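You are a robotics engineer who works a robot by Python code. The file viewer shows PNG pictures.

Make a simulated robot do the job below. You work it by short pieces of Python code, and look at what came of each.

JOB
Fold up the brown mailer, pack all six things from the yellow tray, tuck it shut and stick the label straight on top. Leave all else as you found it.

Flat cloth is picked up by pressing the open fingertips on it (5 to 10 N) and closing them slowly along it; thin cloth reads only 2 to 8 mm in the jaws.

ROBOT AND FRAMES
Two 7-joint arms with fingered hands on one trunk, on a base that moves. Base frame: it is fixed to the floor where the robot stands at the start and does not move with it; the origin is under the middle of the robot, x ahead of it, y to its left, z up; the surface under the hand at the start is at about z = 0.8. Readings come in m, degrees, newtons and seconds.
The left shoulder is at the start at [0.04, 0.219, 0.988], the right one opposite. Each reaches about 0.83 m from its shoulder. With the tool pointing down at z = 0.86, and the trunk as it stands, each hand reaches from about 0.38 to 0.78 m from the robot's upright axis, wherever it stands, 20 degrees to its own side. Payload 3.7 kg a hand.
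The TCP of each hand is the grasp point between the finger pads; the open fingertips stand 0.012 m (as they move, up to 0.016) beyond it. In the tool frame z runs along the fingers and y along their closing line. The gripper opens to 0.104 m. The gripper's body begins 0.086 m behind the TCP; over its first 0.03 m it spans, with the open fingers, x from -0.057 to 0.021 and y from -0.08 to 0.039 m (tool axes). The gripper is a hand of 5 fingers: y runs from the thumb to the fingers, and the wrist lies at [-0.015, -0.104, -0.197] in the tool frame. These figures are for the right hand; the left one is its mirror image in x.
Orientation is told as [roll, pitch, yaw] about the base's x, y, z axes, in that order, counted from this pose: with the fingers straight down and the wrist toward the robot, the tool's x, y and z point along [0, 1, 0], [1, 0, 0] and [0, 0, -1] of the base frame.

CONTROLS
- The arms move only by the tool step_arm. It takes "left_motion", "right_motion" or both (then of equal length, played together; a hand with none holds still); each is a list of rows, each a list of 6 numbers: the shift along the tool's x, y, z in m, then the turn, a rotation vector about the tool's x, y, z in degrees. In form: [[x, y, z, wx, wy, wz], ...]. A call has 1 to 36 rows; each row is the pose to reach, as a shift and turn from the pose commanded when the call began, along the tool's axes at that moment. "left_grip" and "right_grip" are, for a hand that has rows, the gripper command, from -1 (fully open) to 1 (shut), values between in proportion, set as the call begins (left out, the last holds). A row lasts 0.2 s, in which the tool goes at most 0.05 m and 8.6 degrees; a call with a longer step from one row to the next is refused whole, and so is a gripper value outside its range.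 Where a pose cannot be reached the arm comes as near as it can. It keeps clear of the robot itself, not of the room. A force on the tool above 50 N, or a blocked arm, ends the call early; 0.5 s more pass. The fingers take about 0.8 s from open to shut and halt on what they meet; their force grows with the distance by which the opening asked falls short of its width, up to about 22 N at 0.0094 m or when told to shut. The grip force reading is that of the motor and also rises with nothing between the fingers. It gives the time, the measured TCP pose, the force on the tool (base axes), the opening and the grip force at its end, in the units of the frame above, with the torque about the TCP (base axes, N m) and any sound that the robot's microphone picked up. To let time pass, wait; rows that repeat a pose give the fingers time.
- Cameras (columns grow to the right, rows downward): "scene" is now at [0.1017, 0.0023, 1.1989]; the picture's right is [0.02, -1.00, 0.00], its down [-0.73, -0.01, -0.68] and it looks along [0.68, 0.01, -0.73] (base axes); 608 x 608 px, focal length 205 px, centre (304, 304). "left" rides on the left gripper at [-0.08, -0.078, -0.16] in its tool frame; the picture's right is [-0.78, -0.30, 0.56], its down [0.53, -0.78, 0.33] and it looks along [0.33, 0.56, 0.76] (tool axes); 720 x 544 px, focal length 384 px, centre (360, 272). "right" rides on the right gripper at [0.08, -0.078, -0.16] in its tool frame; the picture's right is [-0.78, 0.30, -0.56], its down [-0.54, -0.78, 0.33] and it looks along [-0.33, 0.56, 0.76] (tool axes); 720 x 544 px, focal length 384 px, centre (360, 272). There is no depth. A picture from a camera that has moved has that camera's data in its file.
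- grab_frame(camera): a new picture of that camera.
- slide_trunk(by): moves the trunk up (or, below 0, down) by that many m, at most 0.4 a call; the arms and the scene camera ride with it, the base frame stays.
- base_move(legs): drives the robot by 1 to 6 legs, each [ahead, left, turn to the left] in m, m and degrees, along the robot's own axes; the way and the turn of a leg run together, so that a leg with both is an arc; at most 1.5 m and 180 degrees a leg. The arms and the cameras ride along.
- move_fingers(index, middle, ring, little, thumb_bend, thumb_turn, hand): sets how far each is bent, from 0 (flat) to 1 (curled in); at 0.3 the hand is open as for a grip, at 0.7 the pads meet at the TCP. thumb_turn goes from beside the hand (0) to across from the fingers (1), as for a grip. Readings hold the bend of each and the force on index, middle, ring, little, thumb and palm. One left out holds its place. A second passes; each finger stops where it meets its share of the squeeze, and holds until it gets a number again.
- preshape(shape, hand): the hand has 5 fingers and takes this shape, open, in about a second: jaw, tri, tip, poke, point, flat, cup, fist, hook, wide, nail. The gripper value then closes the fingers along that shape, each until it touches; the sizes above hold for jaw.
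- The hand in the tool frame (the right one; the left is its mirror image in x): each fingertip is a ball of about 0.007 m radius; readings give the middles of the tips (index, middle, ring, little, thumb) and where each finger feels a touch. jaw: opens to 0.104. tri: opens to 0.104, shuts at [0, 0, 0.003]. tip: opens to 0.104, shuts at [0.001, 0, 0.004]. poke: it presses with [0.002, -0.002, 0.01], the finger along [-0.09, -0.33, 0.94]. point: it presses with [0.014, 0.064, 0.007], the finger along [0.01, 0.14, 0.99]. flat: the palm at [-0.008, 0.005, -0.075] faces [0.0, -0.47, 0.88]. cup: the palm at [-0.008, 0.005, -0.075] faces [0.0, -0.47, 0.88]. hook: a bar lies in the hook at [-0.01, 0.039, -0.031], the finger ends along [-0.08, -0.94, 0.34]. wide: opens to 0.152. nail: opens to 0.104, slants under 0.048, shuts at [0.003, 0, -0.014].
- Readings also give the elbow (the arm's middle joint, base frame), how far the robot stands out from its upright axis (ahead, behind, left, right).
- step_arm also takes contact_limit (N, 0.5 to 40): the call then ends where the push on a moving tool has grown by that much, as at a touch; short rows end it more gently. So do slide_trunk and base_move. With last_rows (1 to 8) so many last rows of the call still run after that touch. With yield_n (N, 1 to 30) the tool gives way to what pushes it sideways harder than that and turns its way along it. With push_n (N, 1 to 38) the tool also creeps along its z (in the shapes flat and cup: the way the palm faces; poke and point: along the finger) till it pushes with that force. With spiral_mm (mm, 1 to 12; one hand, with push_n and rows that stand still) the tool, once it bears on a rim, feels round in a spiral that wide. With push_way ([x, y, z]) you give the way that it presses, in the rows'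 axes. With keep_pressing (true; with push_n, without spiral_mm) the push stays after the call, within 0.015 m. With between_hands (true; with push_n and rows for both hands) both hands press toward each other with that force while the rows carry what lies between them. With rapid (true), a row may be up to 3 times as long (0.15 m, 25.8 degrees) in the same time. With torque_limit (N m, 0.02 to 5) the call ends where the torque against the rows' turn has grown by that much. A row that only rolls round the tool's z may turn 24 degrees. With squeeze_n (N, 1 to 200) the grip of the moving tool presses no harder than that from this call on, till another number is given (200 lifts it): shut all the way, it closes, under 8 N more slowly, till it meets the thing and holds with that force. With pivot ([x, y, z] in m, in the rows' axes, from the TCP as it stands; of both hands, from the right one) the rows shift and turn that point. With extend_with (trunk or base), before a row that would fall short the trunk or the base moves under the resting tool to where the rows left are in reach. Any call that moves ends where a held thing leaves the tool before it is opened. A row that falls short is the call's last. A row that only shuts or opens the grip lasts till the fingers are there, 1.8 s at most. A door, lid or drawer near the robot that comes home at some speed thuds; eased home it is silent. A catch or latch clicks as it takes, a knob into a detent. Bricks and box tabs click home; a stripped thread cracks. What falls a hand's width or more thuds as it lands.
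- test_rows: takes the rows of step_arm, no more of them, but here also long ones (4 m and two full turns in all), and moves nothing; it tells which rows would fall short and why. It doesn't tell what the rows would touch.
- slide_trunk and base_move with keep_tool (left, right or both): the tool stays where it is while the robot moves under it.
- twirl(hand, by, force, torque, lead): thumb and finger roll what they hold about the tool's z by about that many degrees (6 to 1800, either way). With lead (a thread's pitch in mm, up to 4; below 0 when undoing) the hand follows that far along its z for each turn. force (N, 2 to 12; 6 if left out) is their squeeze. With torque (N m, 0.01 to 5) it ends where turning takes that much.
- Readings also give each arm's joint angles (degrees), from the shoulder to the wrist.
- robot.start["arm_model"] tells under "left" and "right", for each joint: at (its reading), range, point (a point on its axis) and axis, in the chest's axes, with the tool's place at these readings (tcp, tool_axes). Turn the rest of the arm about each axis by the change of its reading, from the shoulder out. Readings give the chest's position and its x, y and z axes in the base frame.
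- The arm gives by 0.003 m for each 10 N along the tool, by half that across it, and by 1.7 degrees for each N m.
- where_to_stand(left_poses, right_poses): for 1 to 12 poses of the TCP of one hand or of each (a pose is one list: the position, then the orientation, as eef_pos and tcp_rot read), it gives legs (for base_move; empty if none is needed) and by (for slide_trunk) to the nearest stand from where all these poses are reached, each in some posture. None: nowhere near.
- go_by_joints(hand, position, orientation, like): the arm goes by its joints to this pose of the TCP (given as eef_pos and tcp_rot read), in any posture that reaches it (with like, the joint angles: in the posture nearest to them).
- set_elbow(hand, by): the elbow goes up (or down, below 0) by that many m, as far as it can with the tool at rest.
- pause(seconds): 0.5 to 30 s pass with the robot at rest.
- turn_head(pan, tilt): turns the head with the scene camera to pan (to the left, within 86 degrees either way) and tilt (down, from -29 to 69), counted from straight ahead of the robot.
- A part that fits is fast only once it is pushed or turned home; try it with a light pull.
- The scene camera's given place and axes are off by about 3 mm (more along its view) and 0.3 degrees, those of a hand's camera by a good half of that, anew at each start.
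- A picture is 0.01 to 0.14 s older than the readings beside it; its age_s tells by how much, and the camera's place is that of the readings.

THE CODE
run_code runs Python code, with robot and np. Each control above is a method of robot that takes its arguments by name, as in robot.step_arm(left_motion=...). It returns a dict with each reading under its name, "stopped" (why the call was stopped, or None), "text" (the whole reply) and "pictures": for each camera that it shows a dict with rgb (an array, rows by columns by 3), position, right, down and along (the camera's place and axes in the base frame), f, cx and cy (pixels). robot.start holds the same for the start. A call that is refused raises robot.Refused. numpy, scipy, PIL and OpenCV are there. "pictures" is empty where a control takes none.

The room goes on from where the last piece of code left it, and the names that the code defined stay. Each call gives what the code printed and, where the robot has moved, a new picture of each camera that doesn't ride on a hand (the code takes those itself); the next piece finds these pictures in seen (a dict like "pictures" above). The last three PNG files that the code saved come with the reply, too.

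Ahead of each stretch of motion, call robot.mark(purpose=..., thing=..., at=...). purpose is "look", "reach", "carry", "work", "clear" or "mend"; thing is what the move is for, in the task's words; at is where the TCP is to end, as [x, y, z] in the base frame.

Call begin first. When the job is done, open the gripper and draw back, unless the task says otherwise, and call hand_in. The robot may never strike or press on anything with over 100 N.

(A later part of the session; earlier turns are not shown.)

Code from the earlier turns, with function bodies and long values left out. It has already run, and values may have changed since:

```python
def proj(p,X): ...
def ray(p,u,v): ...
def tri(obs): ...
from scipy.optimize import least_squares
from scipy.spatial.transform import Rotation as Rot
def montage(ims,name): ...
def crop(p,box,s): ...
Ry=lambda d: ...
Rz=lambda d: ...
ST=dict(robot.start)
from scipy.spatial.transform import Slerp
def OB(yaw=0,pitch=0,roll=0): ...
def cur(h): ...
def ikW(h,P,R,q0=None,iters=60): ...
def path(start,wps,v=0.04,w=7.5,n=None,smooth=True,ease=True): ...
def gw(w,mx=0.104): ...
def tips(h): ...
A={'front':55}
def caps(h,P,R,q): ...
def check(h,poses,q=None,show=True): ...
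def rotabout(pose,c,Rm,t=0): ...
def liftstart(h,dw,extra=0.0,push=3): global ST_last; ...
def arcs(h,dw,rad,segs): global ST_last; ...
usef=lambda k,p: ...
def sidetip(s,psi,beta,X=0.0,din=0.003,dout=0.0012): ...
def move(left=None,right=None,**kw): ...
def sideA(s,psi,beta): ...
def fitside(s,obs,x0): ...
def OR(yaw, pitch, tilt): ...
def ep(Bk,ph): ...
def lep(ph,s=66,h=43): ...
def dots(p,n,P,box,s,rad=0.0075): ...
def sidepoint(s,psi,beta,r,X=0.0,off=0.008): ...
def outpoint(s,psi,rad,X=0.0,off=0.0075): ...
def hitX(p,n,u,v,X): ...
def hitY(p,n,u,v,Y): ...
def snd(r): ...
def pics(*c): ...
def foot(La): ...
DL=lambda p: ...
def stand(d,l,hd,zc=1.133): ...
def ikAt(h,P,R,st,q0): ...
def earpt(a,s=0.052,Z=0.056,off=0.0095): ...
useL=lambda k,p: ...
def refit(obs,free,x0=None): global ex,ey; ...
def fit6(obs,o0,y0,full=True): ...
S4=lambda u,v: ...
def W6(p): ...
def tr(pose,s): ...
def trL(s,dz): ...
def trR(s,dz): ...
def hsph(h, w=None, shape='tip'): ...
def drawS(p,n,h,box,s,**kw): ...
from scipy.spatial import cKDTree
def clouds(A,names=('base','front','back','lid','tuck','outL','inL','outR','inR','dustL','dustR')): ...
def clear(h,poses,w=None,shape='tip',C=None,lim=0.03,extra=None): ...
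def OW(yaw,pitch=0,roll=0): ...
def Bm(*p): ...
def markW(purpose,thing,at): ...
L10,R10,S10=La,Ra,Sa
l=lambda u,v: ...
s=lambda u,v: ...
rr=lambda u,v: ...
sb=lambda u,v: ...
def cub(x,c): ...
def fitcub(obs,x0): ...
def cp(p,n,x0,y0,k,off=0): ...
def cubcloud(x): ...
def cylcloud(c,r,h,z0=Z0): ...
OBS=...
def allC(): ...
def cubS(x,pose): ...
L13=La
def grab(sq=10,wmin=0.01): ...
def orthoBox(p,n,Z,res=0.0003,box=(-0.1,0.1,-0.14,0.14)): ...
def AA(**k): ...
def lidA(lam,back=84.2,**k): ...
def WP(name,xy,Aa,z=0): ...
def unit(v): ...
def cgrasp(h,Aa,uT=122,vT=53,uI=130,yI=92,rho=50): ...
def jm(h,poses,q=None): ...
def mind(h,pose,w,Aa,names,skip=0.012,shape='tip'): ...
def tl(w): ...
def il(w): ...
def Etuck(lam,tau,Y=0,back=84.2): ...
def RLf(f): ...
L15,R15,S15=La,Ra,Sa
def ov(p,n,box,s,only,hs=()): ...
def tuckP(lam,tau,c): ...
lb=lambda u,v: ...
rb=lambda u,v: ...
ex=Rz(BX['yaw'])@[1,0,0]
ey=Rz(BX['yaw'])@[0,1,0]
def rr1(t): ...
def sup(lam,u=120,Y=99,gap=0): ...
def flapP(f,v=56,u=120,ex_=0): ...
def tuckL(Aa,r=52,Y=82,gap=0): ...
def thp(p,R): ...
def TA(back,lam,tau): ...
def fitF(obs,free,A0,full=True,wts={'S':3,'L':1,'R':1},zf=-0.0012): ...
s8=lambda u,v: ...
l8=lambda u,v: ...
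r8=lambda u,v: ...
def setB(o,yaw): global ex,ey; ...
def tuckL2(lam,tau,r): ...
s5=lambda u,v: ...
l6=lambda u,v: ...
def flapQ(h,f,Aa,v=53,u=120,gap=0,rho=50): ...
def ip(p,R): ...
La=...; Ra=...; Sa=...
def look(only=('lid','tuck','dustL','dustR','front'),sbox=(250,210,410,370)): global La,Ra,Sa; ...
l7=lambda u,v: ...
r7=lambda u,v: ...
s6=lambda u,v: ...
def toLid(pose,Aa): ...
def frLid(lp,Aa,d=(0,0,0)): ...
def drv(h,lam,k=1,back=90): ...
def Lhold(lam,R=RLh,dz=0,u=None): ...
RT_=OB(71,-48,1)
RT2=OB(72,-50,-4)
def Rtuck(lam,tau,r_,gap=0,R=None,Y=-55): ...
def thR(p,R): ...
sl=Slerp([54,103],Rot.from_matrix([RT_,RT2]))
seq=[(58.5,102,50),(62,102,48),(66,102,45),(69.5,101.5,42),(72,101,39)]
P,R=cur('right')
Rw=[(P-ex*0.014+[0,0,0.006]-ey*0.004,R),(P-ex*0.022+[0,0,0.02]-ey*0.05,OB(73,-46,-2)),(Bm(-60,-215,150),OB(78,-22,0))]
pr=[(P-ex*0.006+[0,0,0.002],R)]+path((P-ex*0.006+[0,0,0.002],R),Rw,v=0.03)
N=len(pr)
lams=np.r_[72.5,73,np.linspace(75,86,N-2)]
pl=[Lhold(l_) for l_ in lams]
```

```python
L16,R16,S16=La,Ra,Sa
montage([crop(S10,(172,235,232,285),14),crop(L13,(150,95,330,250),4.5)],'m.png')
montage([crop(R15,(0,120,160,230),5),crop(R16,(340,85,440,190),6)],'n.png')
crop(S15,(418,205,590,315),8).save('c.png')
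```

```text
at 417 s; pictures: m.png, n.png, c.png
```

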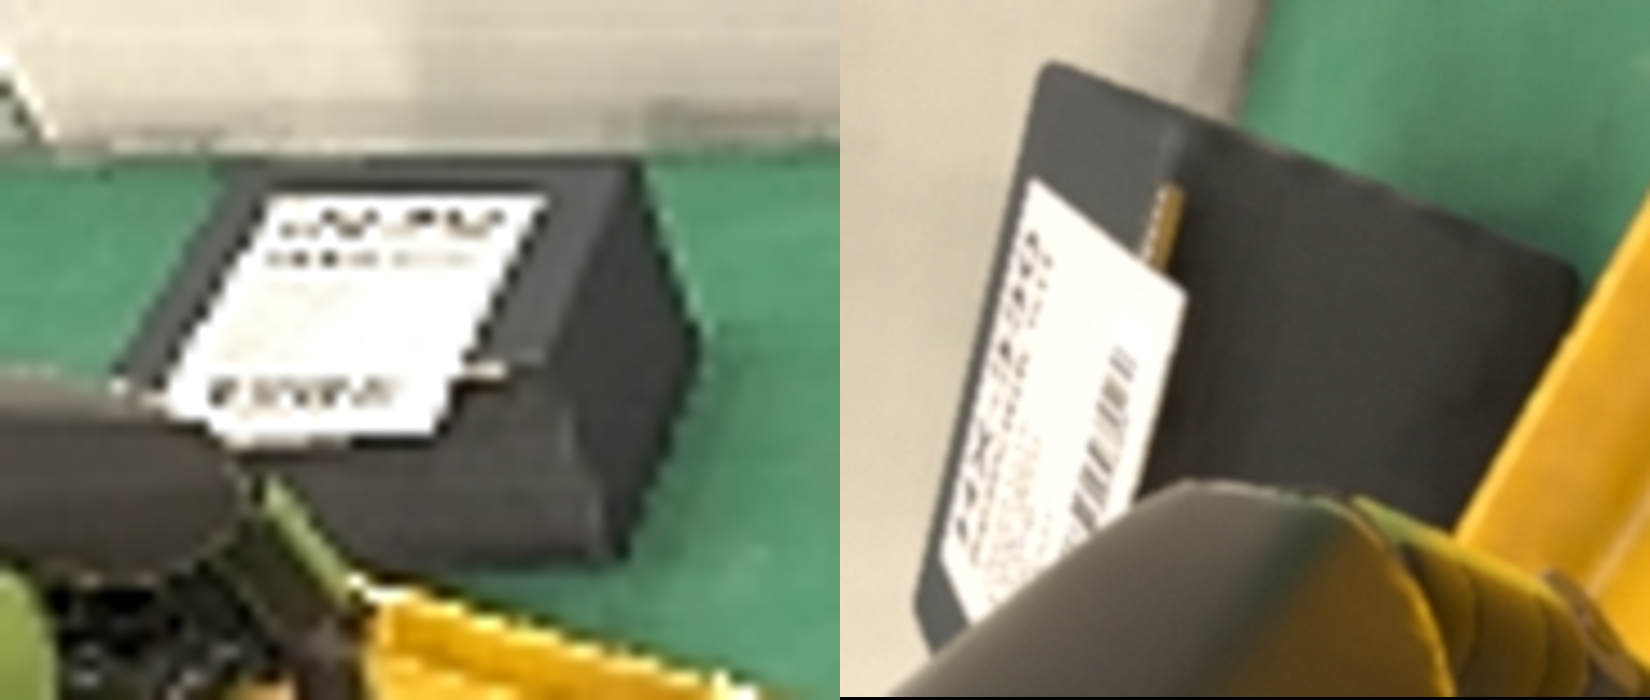

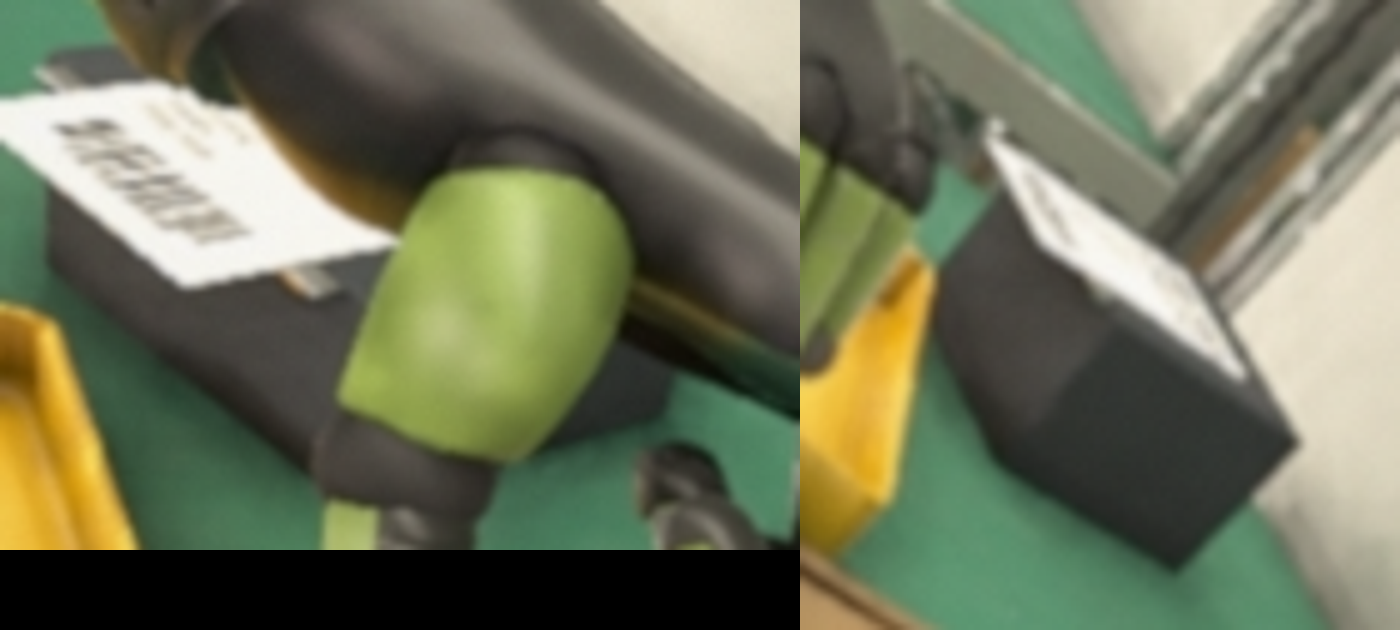

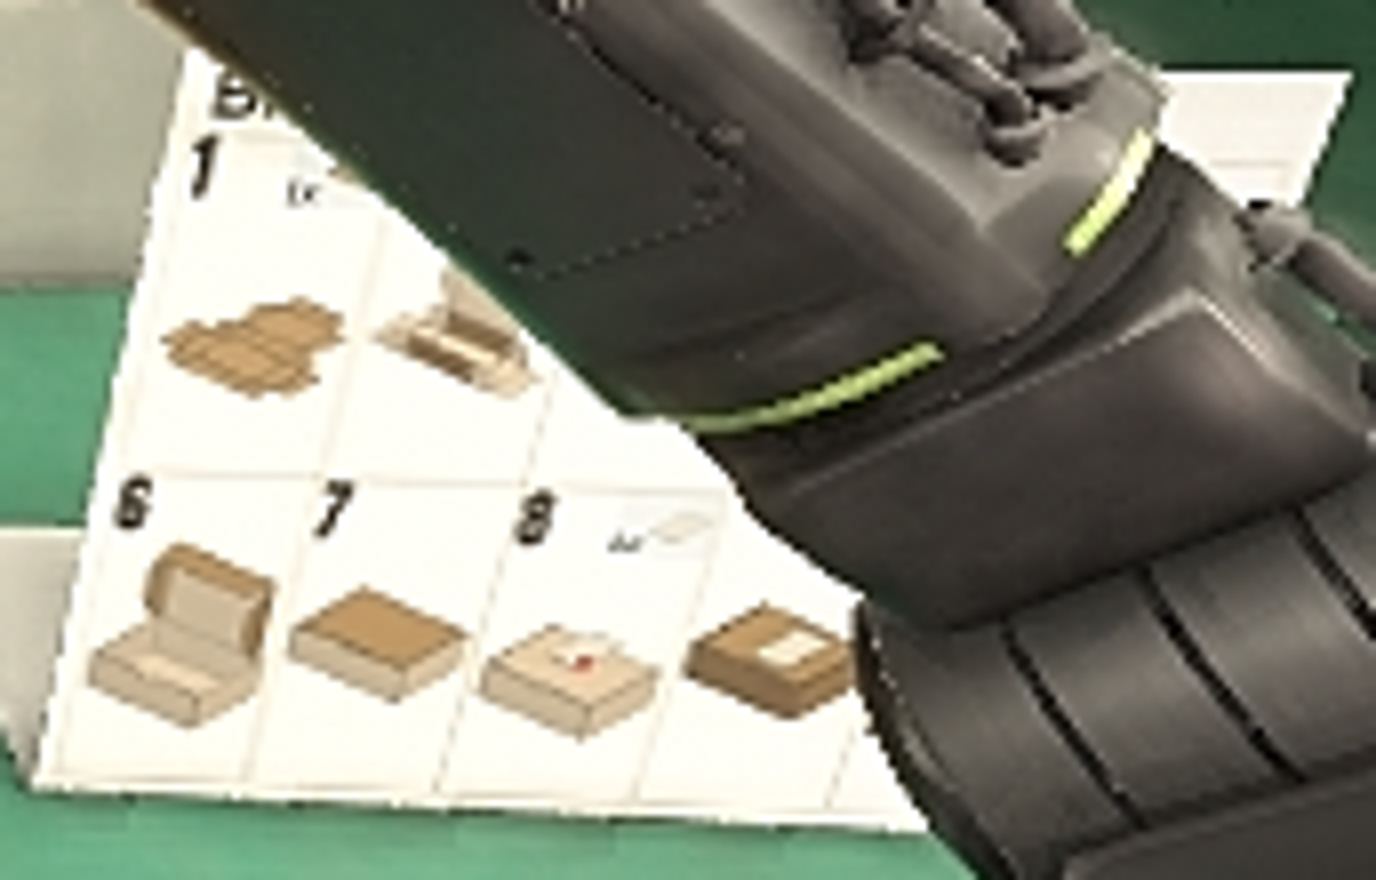

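```python
a=cp(S10,'S',172,235,14);b=cp(L13,'L',150,95,4.5,840);c=cp(R15,'R',0,120,5);d=cp(R16,'R',340,85,6,800)
LB={}
for n,o in dict(NR=[a(437,435),b(1187,295),c(182,287),d(1040,245)],FR=[a(548,197),b(1032,178),d(1245,380)],FL=[a(270,195),b(940,548),d(1180,265)],NL=[c(-12,112),d(985,137)],
 dNR=[a(545,365),b(1185,120),d(1120,315)],dFR=[a(635,160),b(1045,60),d(1300,440)],dFL=[a(237,165),b(915,600)],bar=[a(503,372),b(1175,187),c(322,292)]).items():
    X,res=tri(o);LB[n]=X;print(n,np.round(X,4),res)
v=LB['FR']-LB['NR'];print(np.linalg.norm(v),np.degrees(np.arctan2(v[1],v[0])));v=LB['FL']-LB['FR'];print(np.linalg.norm(v),np.degrees(np.arctan2(v[1],v[0]))-90)
```

```text
NR [0.5312 0.6576 0.8735] [array([-0.2, -0.1]), array([1.3, 0.2]), array([1.9, 0.9]), array([-0.2, -0.8])]
FR [0.6412 0.692  0.8749] [array([-0.2, -0.1]), array([ 1.1, -0.3]), array([-0. , -0.1])]
FL [0.6157 0.7645 0.8775] [array([0.4, 0.3]), array([-1.2,  1.3]), array([ 0.3, -0.1])]
NL [0.5119 0.7326 0.8726] [array([-0.6, -0.1]), array([0.2, 0.2])]
dNR [0.5686 0.6471 0.8729] [array([ 0.1, -0.2]), array([-1.,  0.]), array([-0.6,  0.2])]
dFR [0.6697 0.6796 0.8732] [array([ 0.1, -0.3]), array([0.9, 0.4]), array([-0.4, -0.1])]
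dFL [0.6309 0.7882 0.8758] [array([0.3, 0.1]), array([-0.8,  0.9])]
bar [0.5588 0.6543 0.8742] [array([-0.1,  0.2]), array([-2. ,  0.1]), array([0.6, 0.8])]
0.11523566653639057 17.33678801527271
0.07694913088401364 19.361723850660965
at 417 s; pictures: none, as the robot has not moved
```

```python
yl=17.5;al=Rz(yl)@[1,0,0];bl=Rz(yl)@[0,1,0]
N0=(LB['NR']+LB['NL'])/2;N0[2]=0.8737;print(N0)
OBS['disp']=cKDTree(np.array([N0+al*s_+bl*t_+[0,0,z_] for s_ in np.r_[0.024,0.028,np.arange(0.032,0.14,0.004)] for t_ in np.arange(-0.058,0.059,0.004) for z_ in ([0,-0.003] if s_<0.03 else np.arange(-0.072,0.001,0.004))]))
OBS.pop('tape',None)
RG_=OW(yl,-55,0)
def Lgrip(s_,dz=0,R=RG_): return (N0+al*s_+[0,0,dz]-R@[0,0,0.003],R)
P,R=cur('left')
pre=Lgrip(-0.045,0.012)
Lw=[(P+[0,0,0.035],R),(Bm(-45,210,150),OB(-52,-28,0)),(np.array([0.40,0.55,0.945]),OW(-2,-46)),pre]
pl=path(cur('left'),Lw);A.update(lid=91,tuck=84)
clear('left',pl[1:]+[Lgrip(0.013)],0.024,C=allC());q=check('left',pl+[Lgrip(0.013)])
q=ST['left_joint angles']
for P_,R_ in pl+[Lgrip(0.013)]:
    q,e,el=ikW('left',P_,R_,q);print(np.round(q).astype(int),end=' ')
cp_=caps('left',*Lgrip(0.013),q);print({k:round(float(OBS['tray'].query(a_+np.linspace(0,1,20)[:,None]*(b_-a_))[0].min()-r_),3) for k,(a_,b_,r_) in cp_.items()})
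move(left=pl+[Lgrip(-0.015,0.005),Lgrip(0.013)],raw=True,test=True)
```

```text
[0.52152202 0.69512013 0.8737    ]
left {'outL': (25, 'row0', (0, -19, 2)), 'inL': (27, 'row0', (0, -19, 2)), 'tray': (12, 'row15', (0, -25, -6)), 'disp': (6, 'row15', (-1, 19, 3))}
left {'easel': (np.float64(0.505), 'palm'), 'table': (np.float64(0.043), 'upper')} [ 42.  37. -30.  50.  42.   8.   4.]
[ 43  37 -41 100  96 -64 -42] [ 43  40 -39 104  94 -62 -36] [ 41  46 -35 108  94 -58 -32] [ 37  52 -30 110  95 -54 -31] [ 32  56 -26 111  94 -48 -30] [ 26  59 -23 112  92 -41 -28] [ 22  62 -20 113  89 -34 -24] [ 18  63 -18 112  84 -27 -19] [ 14  63 -16 111  74 -22 -10] [ 12  59 -12 110  62 -21  -1] [ 10  53  -7 107  52 -22   4] [ 11  49  -5 103  47 -21   4] [ 13  45  -5  97  43 -18   3] [ 17  41  -5  88  40 -13   1] [21 37 -7 78 38 -7 -1] [24 36 -8 72 38 -3 -2] [ 42  37 -30  50  42   8   4] {'upper': 0.088, 'fore': 0.039, 'wrist': 0.041, 'cam': 0.082, 'palm': 0.083}
18 rows: every row is in reach
left fingertips at the last pose, as now bent (base frame): [[0.555, 0.706, 0.904], [0.49, 0.695, 0.9], [0.476, 0.708, 0.902], [0.468, 0.717, 0.905], [0.513, 0.693, 0.842]]
at 417 s; pictures: scene
```

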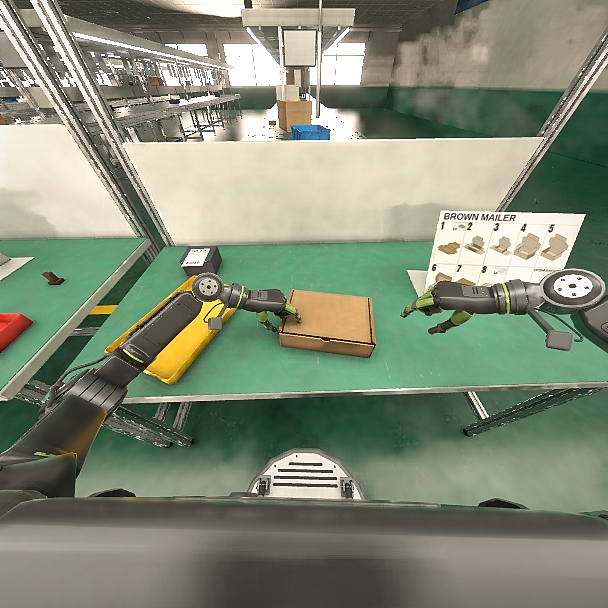

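```python
markW('clear','brown mailer lid',Bm(-52,135,125))
move(left=[(P+[0,0,0.025],R),(Bm(-52,135,125),OB(-66,-24,-2))],v=0.03)
La,Ra,Sa=pics('left','right','scene');montage([crop(La,(200,0,720,544),1.7),crop(Ra,(100,80,520,440),2.4)],'m.png')
```

```text
left joints allow a turn about the tool's z of : [160.0, -170.0]
L t=418.6 B [-53.3 135.4 122.7] rpy [ -2.  -23.6 -66.1] F [ 0.1 -0.7  0.7] w 0.06 ff [0.1, 0.0, 0.0, 0.0, 0.0, 0.0]
at 419 s; pictures: scene, m.png
```

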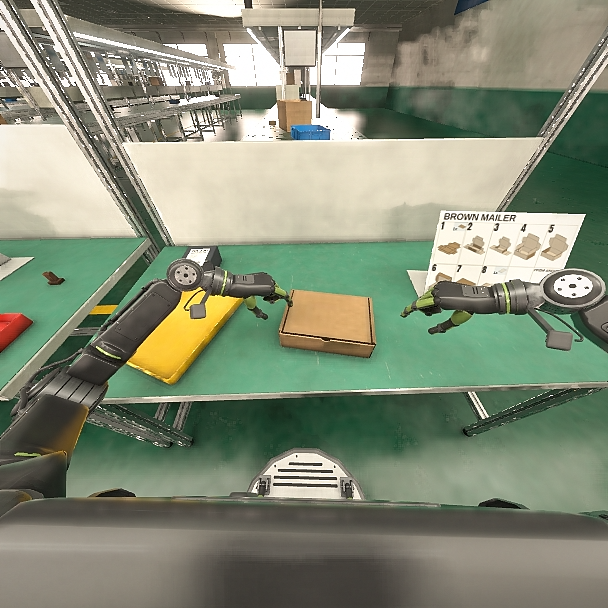

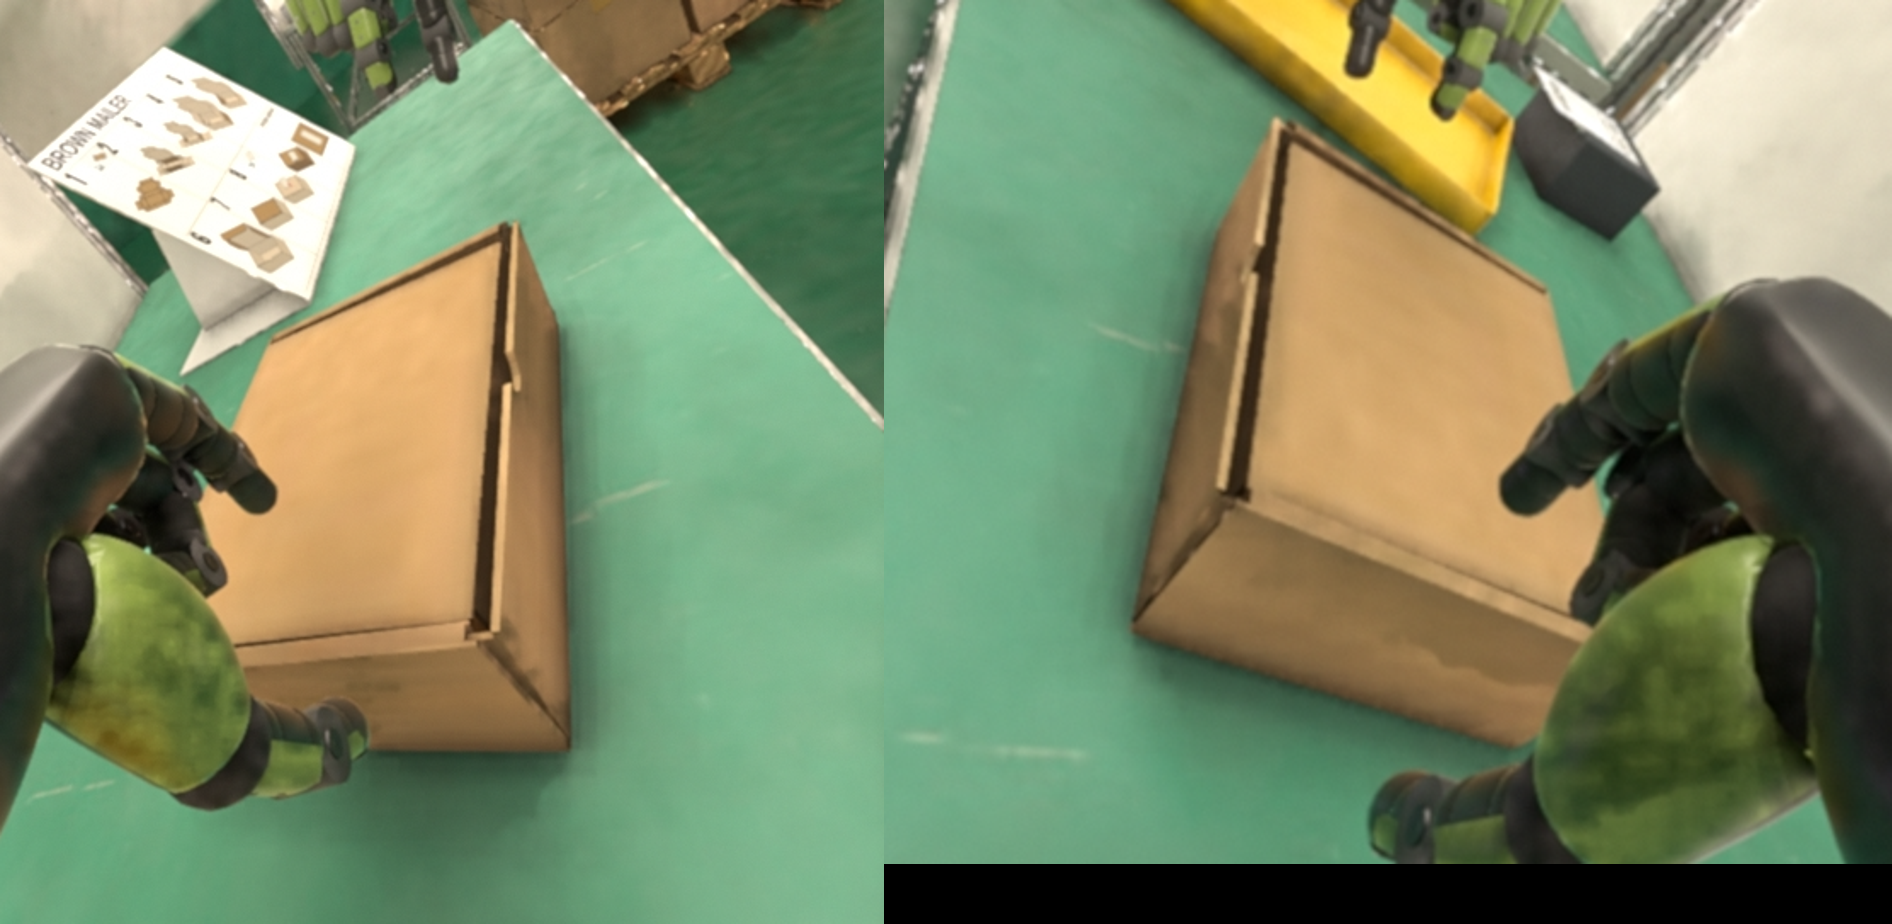

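```python
L17,R17,S17=La,Ra,Sa
pre=Lgrip(-0.04,0.014)
Lw=[(Bm(-38,235,152),OB(-46,-31,0)),(np.array([0.41,0.56,0.945]),OW(0,-47)),pre]
markW('reach','label',Lgrip(0.013)[0])
move(left=Lw,lg=gw(0.024))
print(ST['left_elbow'],ST['left_joint angles'],ST['left_fingertips'],cur('left')[0]-pre[0])
La,Ra,Sa=pics('left','right','scene');L18,R18,S18=La,Ra,Sa;crop(La,(150,150,560,500),3).save('l.png');montage([crop(Sa,(150,225,240,305),9),crop(Ra,(310,60,440,190),6)],'m.png')
```

```text
left joints allow a turn about the tool's z of : [290.0, -50.0]
L t=422.4 B [116.1 513.5  87.3] rpy [  0.1 -55.2  12. ] F [ 0.7 -0.1  0.3] w 0.0226 ff [0.0, 0.1, 0.0, 0.0, 0.0, 0.1]
[-0.0099, 0.5305, 0.9062] [25.3, 35.6, -8.7, 71.8, 38.0, -3.3, -2.0] [[0.0004, 0.0195, 0.0038], [0.0096, -0.0033, -0.0471], [0.0253, -0.007, -0.0566], [0.0362, -0.0091, -0.0618], [-0.0009, -0.0199, 0.0032]] [ 0.00187038 -0.00035292  0.00087927]
at 422 s; pictures: scene, l.png, m.png
```

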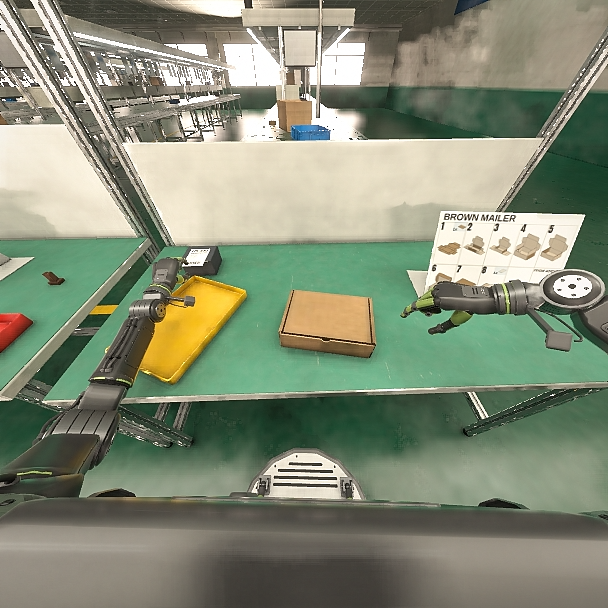

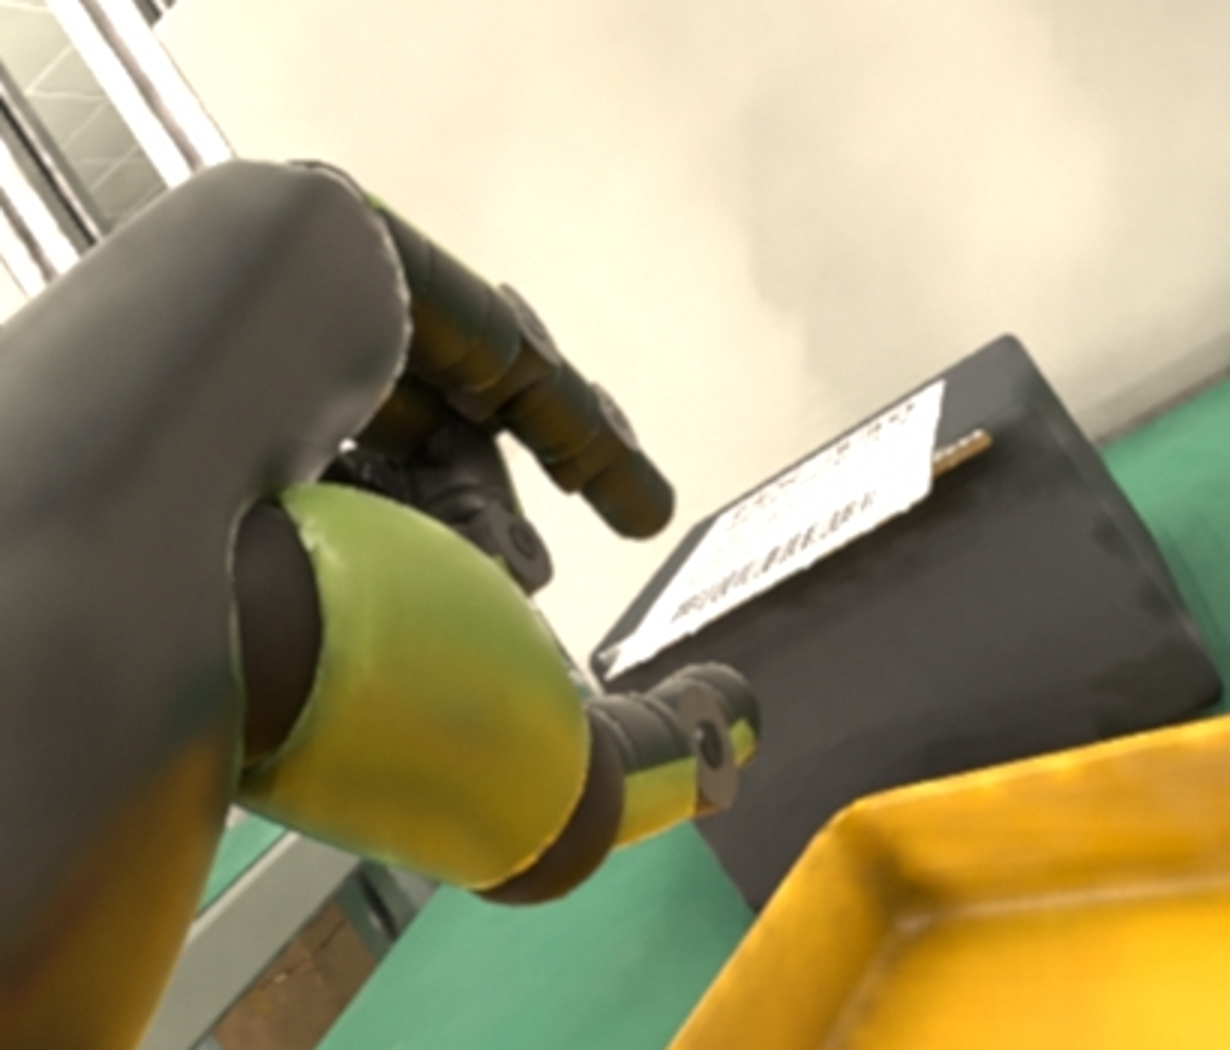

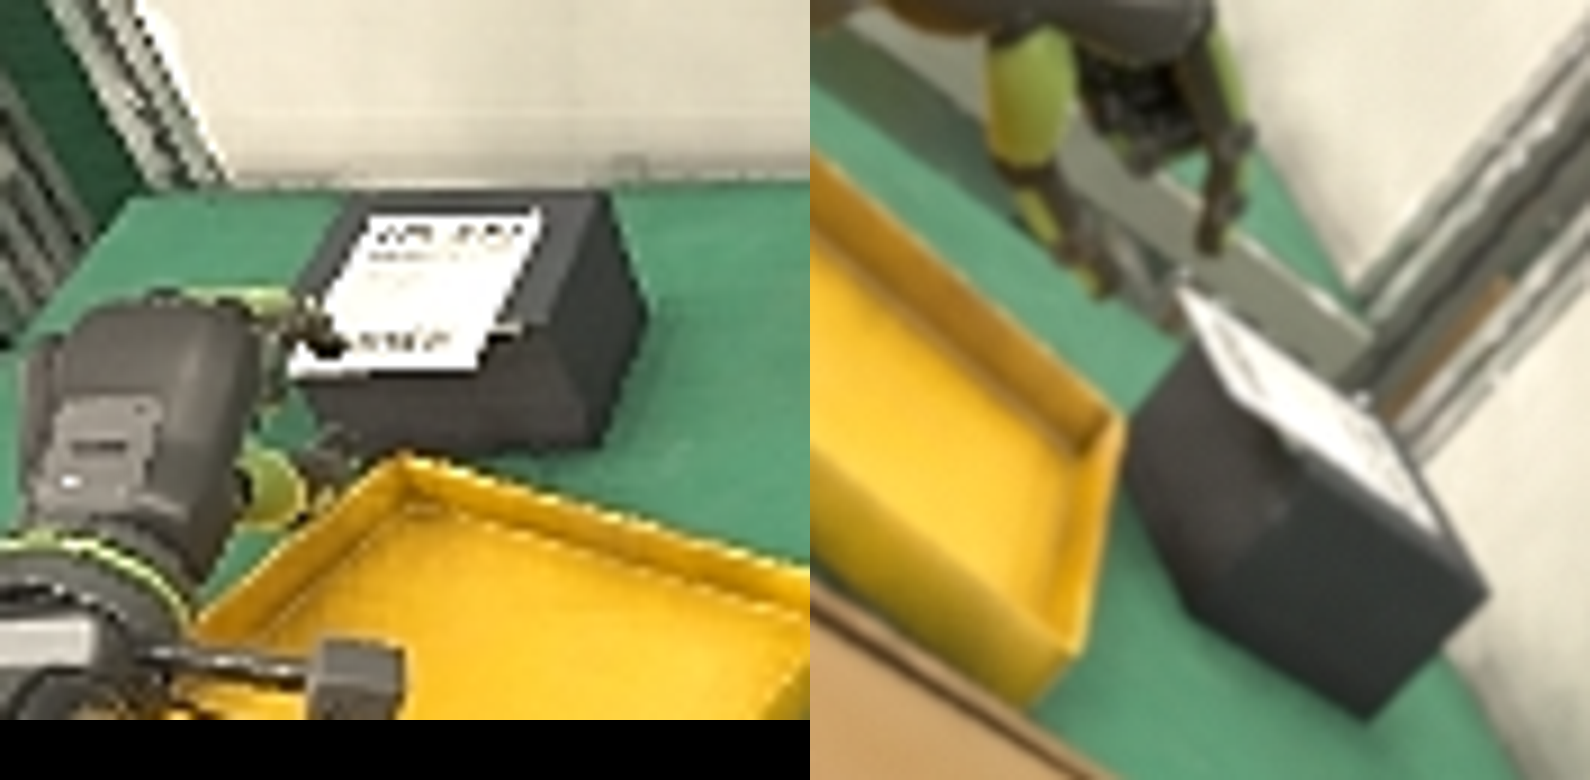

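```python
l3=cp(La,'L',150,150,3);s9=cp(Sa,'S',150,225,9);r6=cp(Ra,'R',310,60,6,810)
ob=[(l3(930,494),(0,-1)),(l3(604,679),(0,1)),(l3(945,381),(1,-1)),(l3(719,521),(1,1)),(s9(477,372),(0,-1)),(s9(287,376),(0,1)),(s9(543,210),(1,-1)),(s9(370,213),(1,1)),(r6(1228,396),(0,-1)),(r6(1177,288),(0,1)),(r6(1437,535),(1,-1)),
(b(1187,295),(0,-1)),(b(1032,178),(1,-1)),(b(940,548),(1,1)),(c(182,287),(0,-1))]
def lab(x,c): return x[:3]+Rz(x[3])@Ry(x[6])@[c[0]*x[4],c[1]*x[5]/2,0]
s_=least_squares(lambda x:np.concatenate([proj(p,lab(x,c_))-[u,v] for (p,u,v),c_ in ob]),np.r_[N0,17.5,.115,.077,0],x_scale=[.001,.001,.001,1,.001,.001,1]);print(np.round(s_.x,4),np.round(s_.fun,1));XL=s_.x
print(tri([l3(988,437),s9(518,331),b(1175,187),c(322,292)]))
X,_=tri([l3(988,437),s9(518,331),b(1175,187),c(322,292)]);print((X-XL[:3])@Rz(XL[3]))
```

```text
[ 0.5172  0.6922  0.8752 17.6383  0.1143  0.0762 -0.5549] [-1.4  0.4  0.1  0.8 -1.  -0.1  0.5 -1.4 -0.3 -0.4  0.2 -0.2  0.3  0.6
  0.7  0.9  1.   0.1 -0.2 -0.   0.3 -0.   0.2 -1.2  0.3 -0.7  0.8  1.1
  0.2  0.7]
(array([0.55817252, 0.65390015, 0.87393112]), [array([-2.2,  0. ]), array([ 0.2, -0. ]), array([-1.2,  0.2]), array([0.1, 1.1])])
[ 0.02739286 -0.04891816 -0.00122708]
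at 422 s; pictures: none, as the robot has not moved
```

```python
N0=np.r_[XL[:2],0.8748];yl=XL[3];al=Rz(yl)@[1,0,0];bl=Rz(yl)@[0,1,0];RG_=OW(yl,-55,0)
def Lgrip(s_,dz=0,R=None):
    R=RG_ if R is None else R
    return (N0+al*s_+[0,0,dz]-R@[0,0,0.0033],R)
markW('reach','label',Lgrip(0.014)[0])
move(left=[Lgrip(-0.012,0.003),Lgrip(0.014)],v=0.016)
print(cur('left')[0]-Lgrip(0.014)[0],ST['left_elbow'])
La,Ra=pics('left','right');montage([crop(La,(270,230,490,420),4.4),crop(Ra,(320,70,420,170),8)],'m.png')
```

```text
left joints allow a turn about the tool's z of : [60.0, -160.0]
L t=423.8 B [161.4 523.7  73.8] rpy [ -0.1 -55.1  12.5] F [ 0.1 -0.1 -0.7] w 0.0226 ff [0.0, 0.0, 0.0, 0.0, 0.1, 0.0]
[-0.00091066  0.00075861  0.0001072 ] [0.0397, 0.5405, 0.938]
at 424 s; pictures: scene, m.png
```

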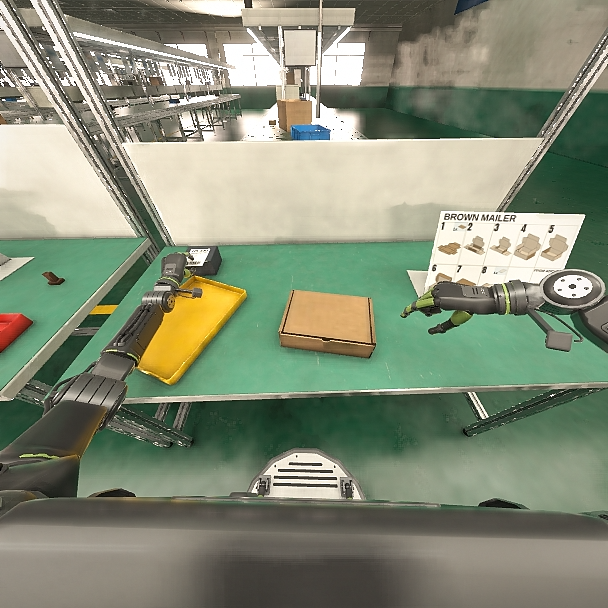

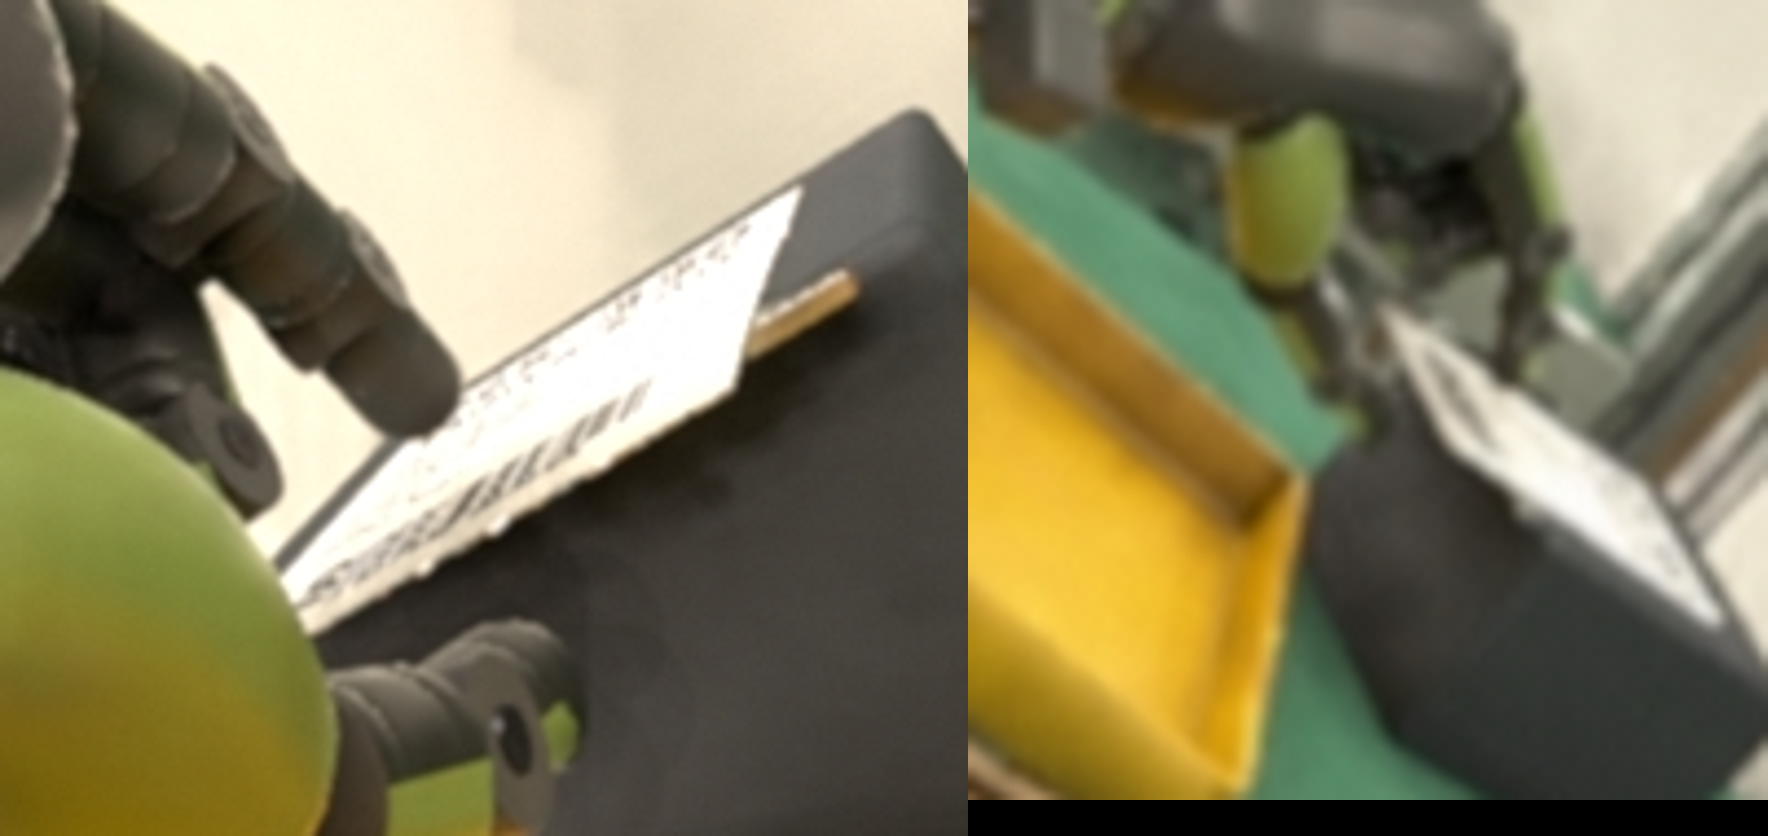

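```python
P,R=cur('left')
markW('work','label',P+al*0.0015)
move(left=[(P+al*0.0015,R)],raw=True,lg=gw(0.008),quiet=True)
r=move(left=[cur('left')],raw=True,lg=1,squeeze_n=7.5)
print(ST['left_fingertips'],ST['left_ft_torque'])
La,Ra=pics('left','right');montage([crop(La,(270,230,490,420),4.4),crop(Ra,(320,70,420,170),8)],'m.png')
```

```text
left_mean force : [-1.48, -0.45, 0.42]
   left_touch : [[-0.0012, 0.0039, 0.0082], None, None, None, [0.0, -0.0067, -0.0063]]
   right_mean force : [0.29, 0.22, -0.15]
   left joints allow a turn about the tool's z of : [60.0, -160.0]
L t=425.2 B [161.8 523.6  73.1] rpy [  0.  -55.1  12.4] F [-4.1 -0.8  1.1] w 0.0013 ff [2.1, 0.0, 0.0, 0.1, 0.8, 0.0]
[[-0.0013, 0.0092, 0.0044], [0.0084, -0.0039, -0.0484], [0.0253, -0.007, -0.0566], [0.0362, -0.0091, -0.0618], [0.0003, -0.0098, 0.0027]] [0.02, -0.02, 0.0]
at 425 s; pictures: scene, m.png
```

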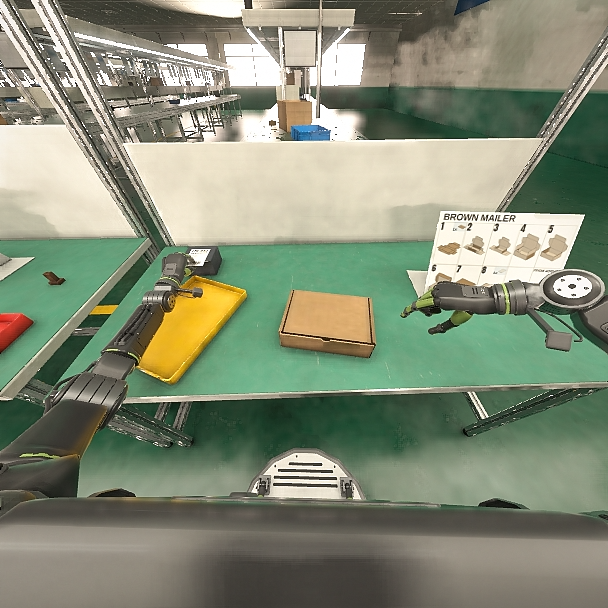

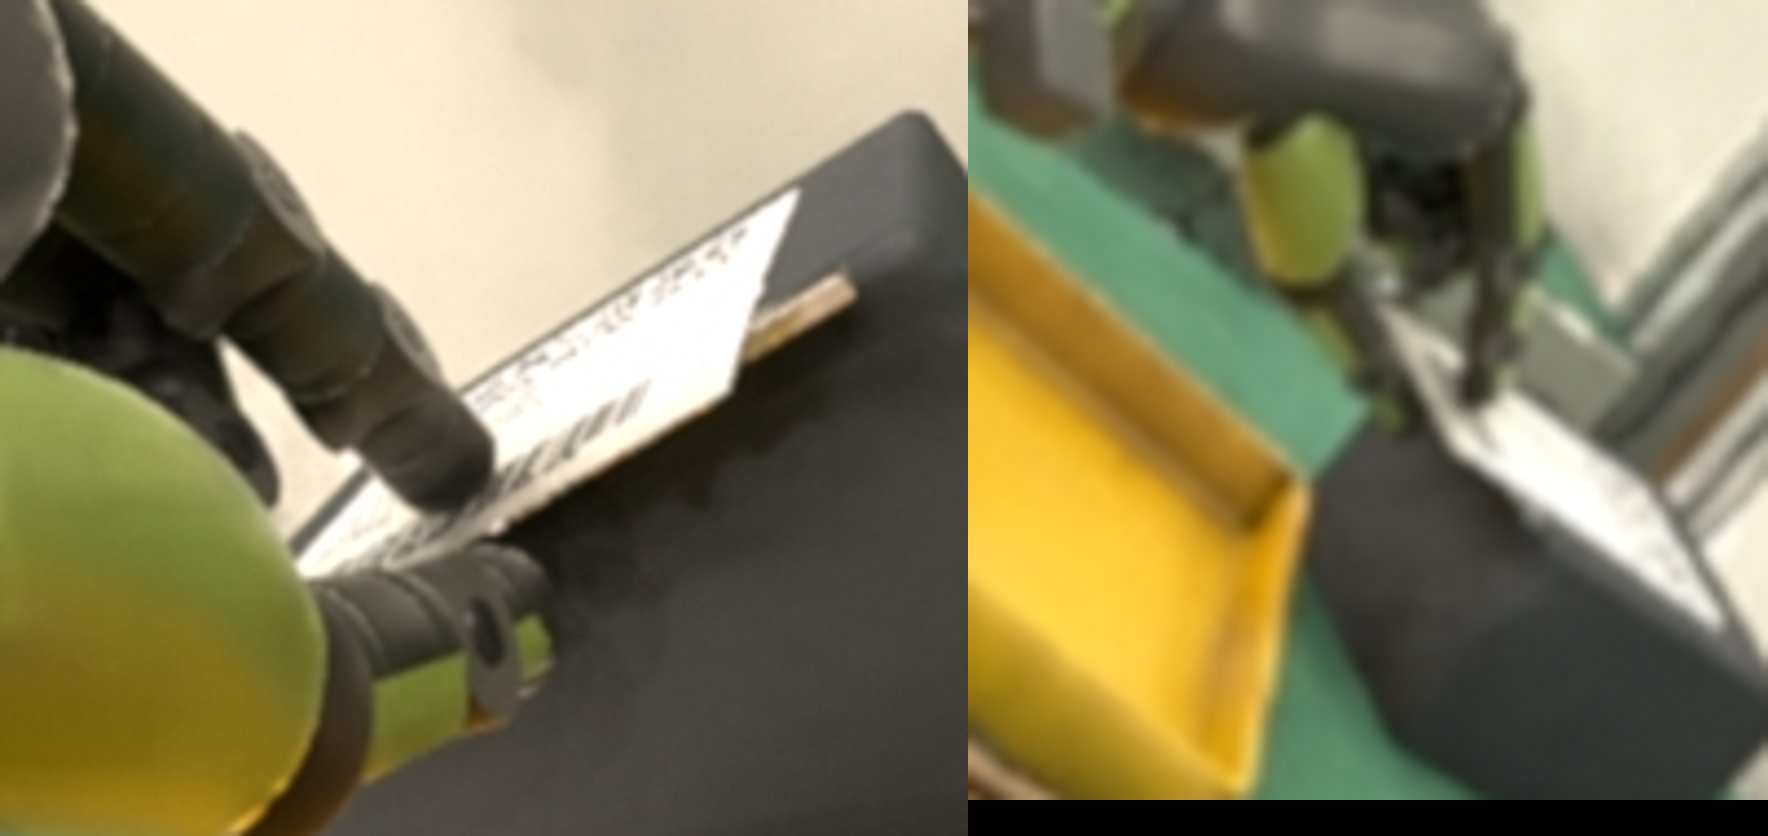

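```python
P,R=cur('left');Pg=P.copy()
def peel(deg,extra=0):
    Lr=0.099;t=np.radians(deg);return (Pg+al*(Lr*(1-np.cos(t))+extra)+[0,0,Lr*np.sin(t)],R)
markW('work','label',peel(35)[0])
r=move(left=[peel(0),peel(0),peel(0.5),peel(1.5),peel(3),peel(5),peel(7)],raw=True,contact_limit=8)
print(ST['left_fingertips'],ST['left_ft_torque'],ST['left_gripper_force'])
La,Ra=pics('left','right');montage([crop(La,(270,230,490,420),4.4),crop(Ra,(320,70,420,170),8)],'m.png')
```

```text
left_touch : [[-0.0025, -0.0003, 0.0049], None, None, None, [-0.001, -0.0025, 0.0016]]
   left joints allow a turn about the tool's z of : [60.0, -160.0]
L t=427.0 B [164.9 525.   85.2] rpy [ -0.  -55.   12.4] F [ 3.9 -0.4 -0.2] w 0.0 ff [5.6, 0.0, 0.0, 0.0, 4.3, 0.1]
[[-0.0017, 0.0035, 0.0039], [0.0077, -0.002, -0.0586], [0.0252, -0.0031, -0.0659], [0.037, -0.0058, -0.0716], [-0.0005, -0.007, 0.0017]] [0.03, -0.02, 0.03] 7.9
at 427 s; pictures: scene, m.png
```

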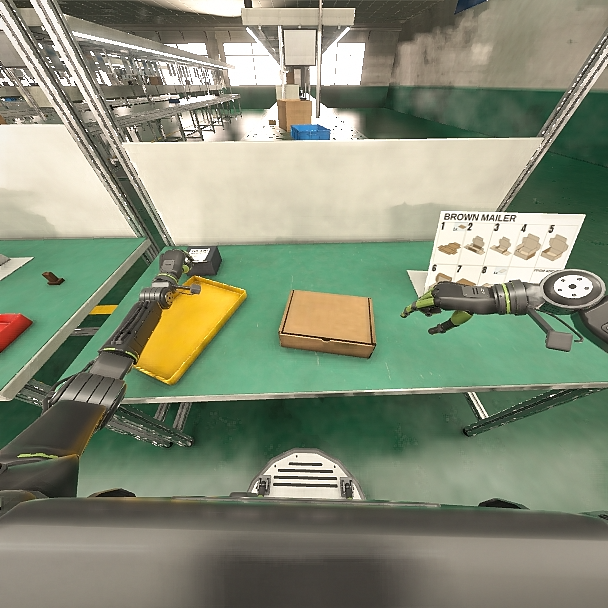

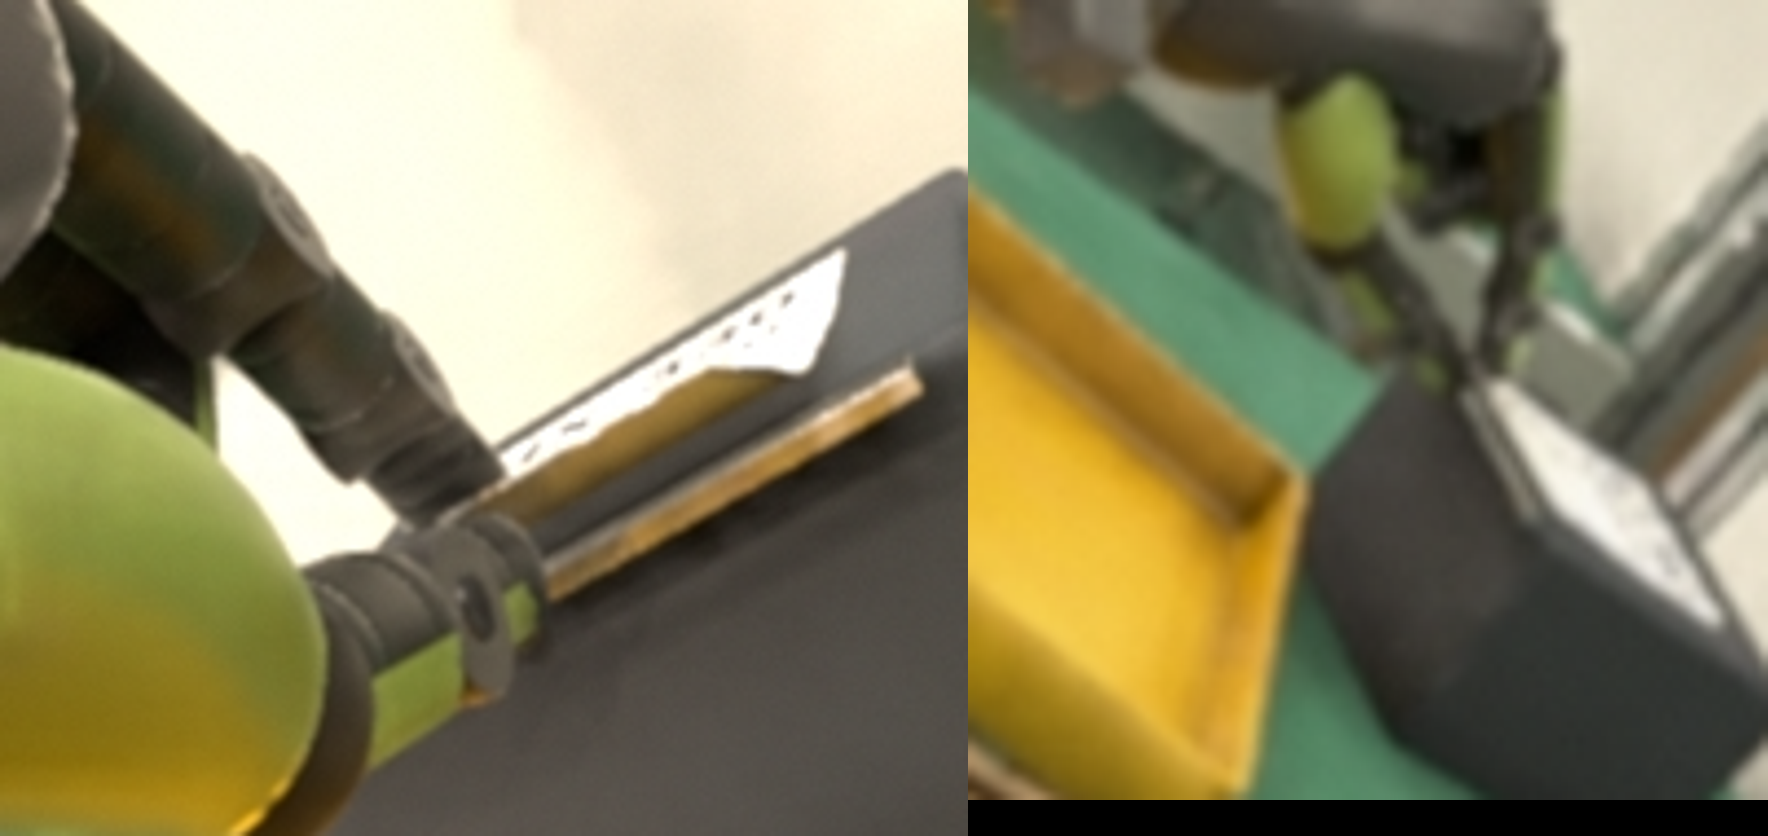

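```python
def hitP(p,u,v,p0,n): 
    d_=ray(p,u,v);return p['position']+d_*((p0-p['position'])@n)/(d_@n)
def SL_(X): return np.round((X-N0)@Rz(yl)*1000,1)
l4=cp(La,'L',270,230,4.4)
for uv in[(712,366),(803,377),(835,312),(847,250)]: print(SL_(hitP(*l4(*uv),N0-bl*0.0381,bl)))
P,R=cur('left')
print('tips',SL_(P+R@np.array(ST['left_fingertips'][0])),SL_(P+R@np.array(ST['left_fingertips'][4])),'touch',SL_(P+R@np.array(ST['left_touch'][0])),SL_(P+R@np.array(ST['left_touch'][4])))
crop(La,(340,260,490,380),8).save('l.png');crop(seen['scene'],(165,235,225,285),14).save('s.png')
```

```text
[ -3.  -38.1  15.3]
[ 28.6 -38.1   3.5]
[ 69.7 -38.1   0.5]
[110.7 -38.1   0.4]
tips [19.5 -0.1 14. ] [11.7  1.1  6.7] touch [18.2 -0.9 10.3] [14.2  0.6 10.4]
at 427 s; pictures: l.png, s.png
```

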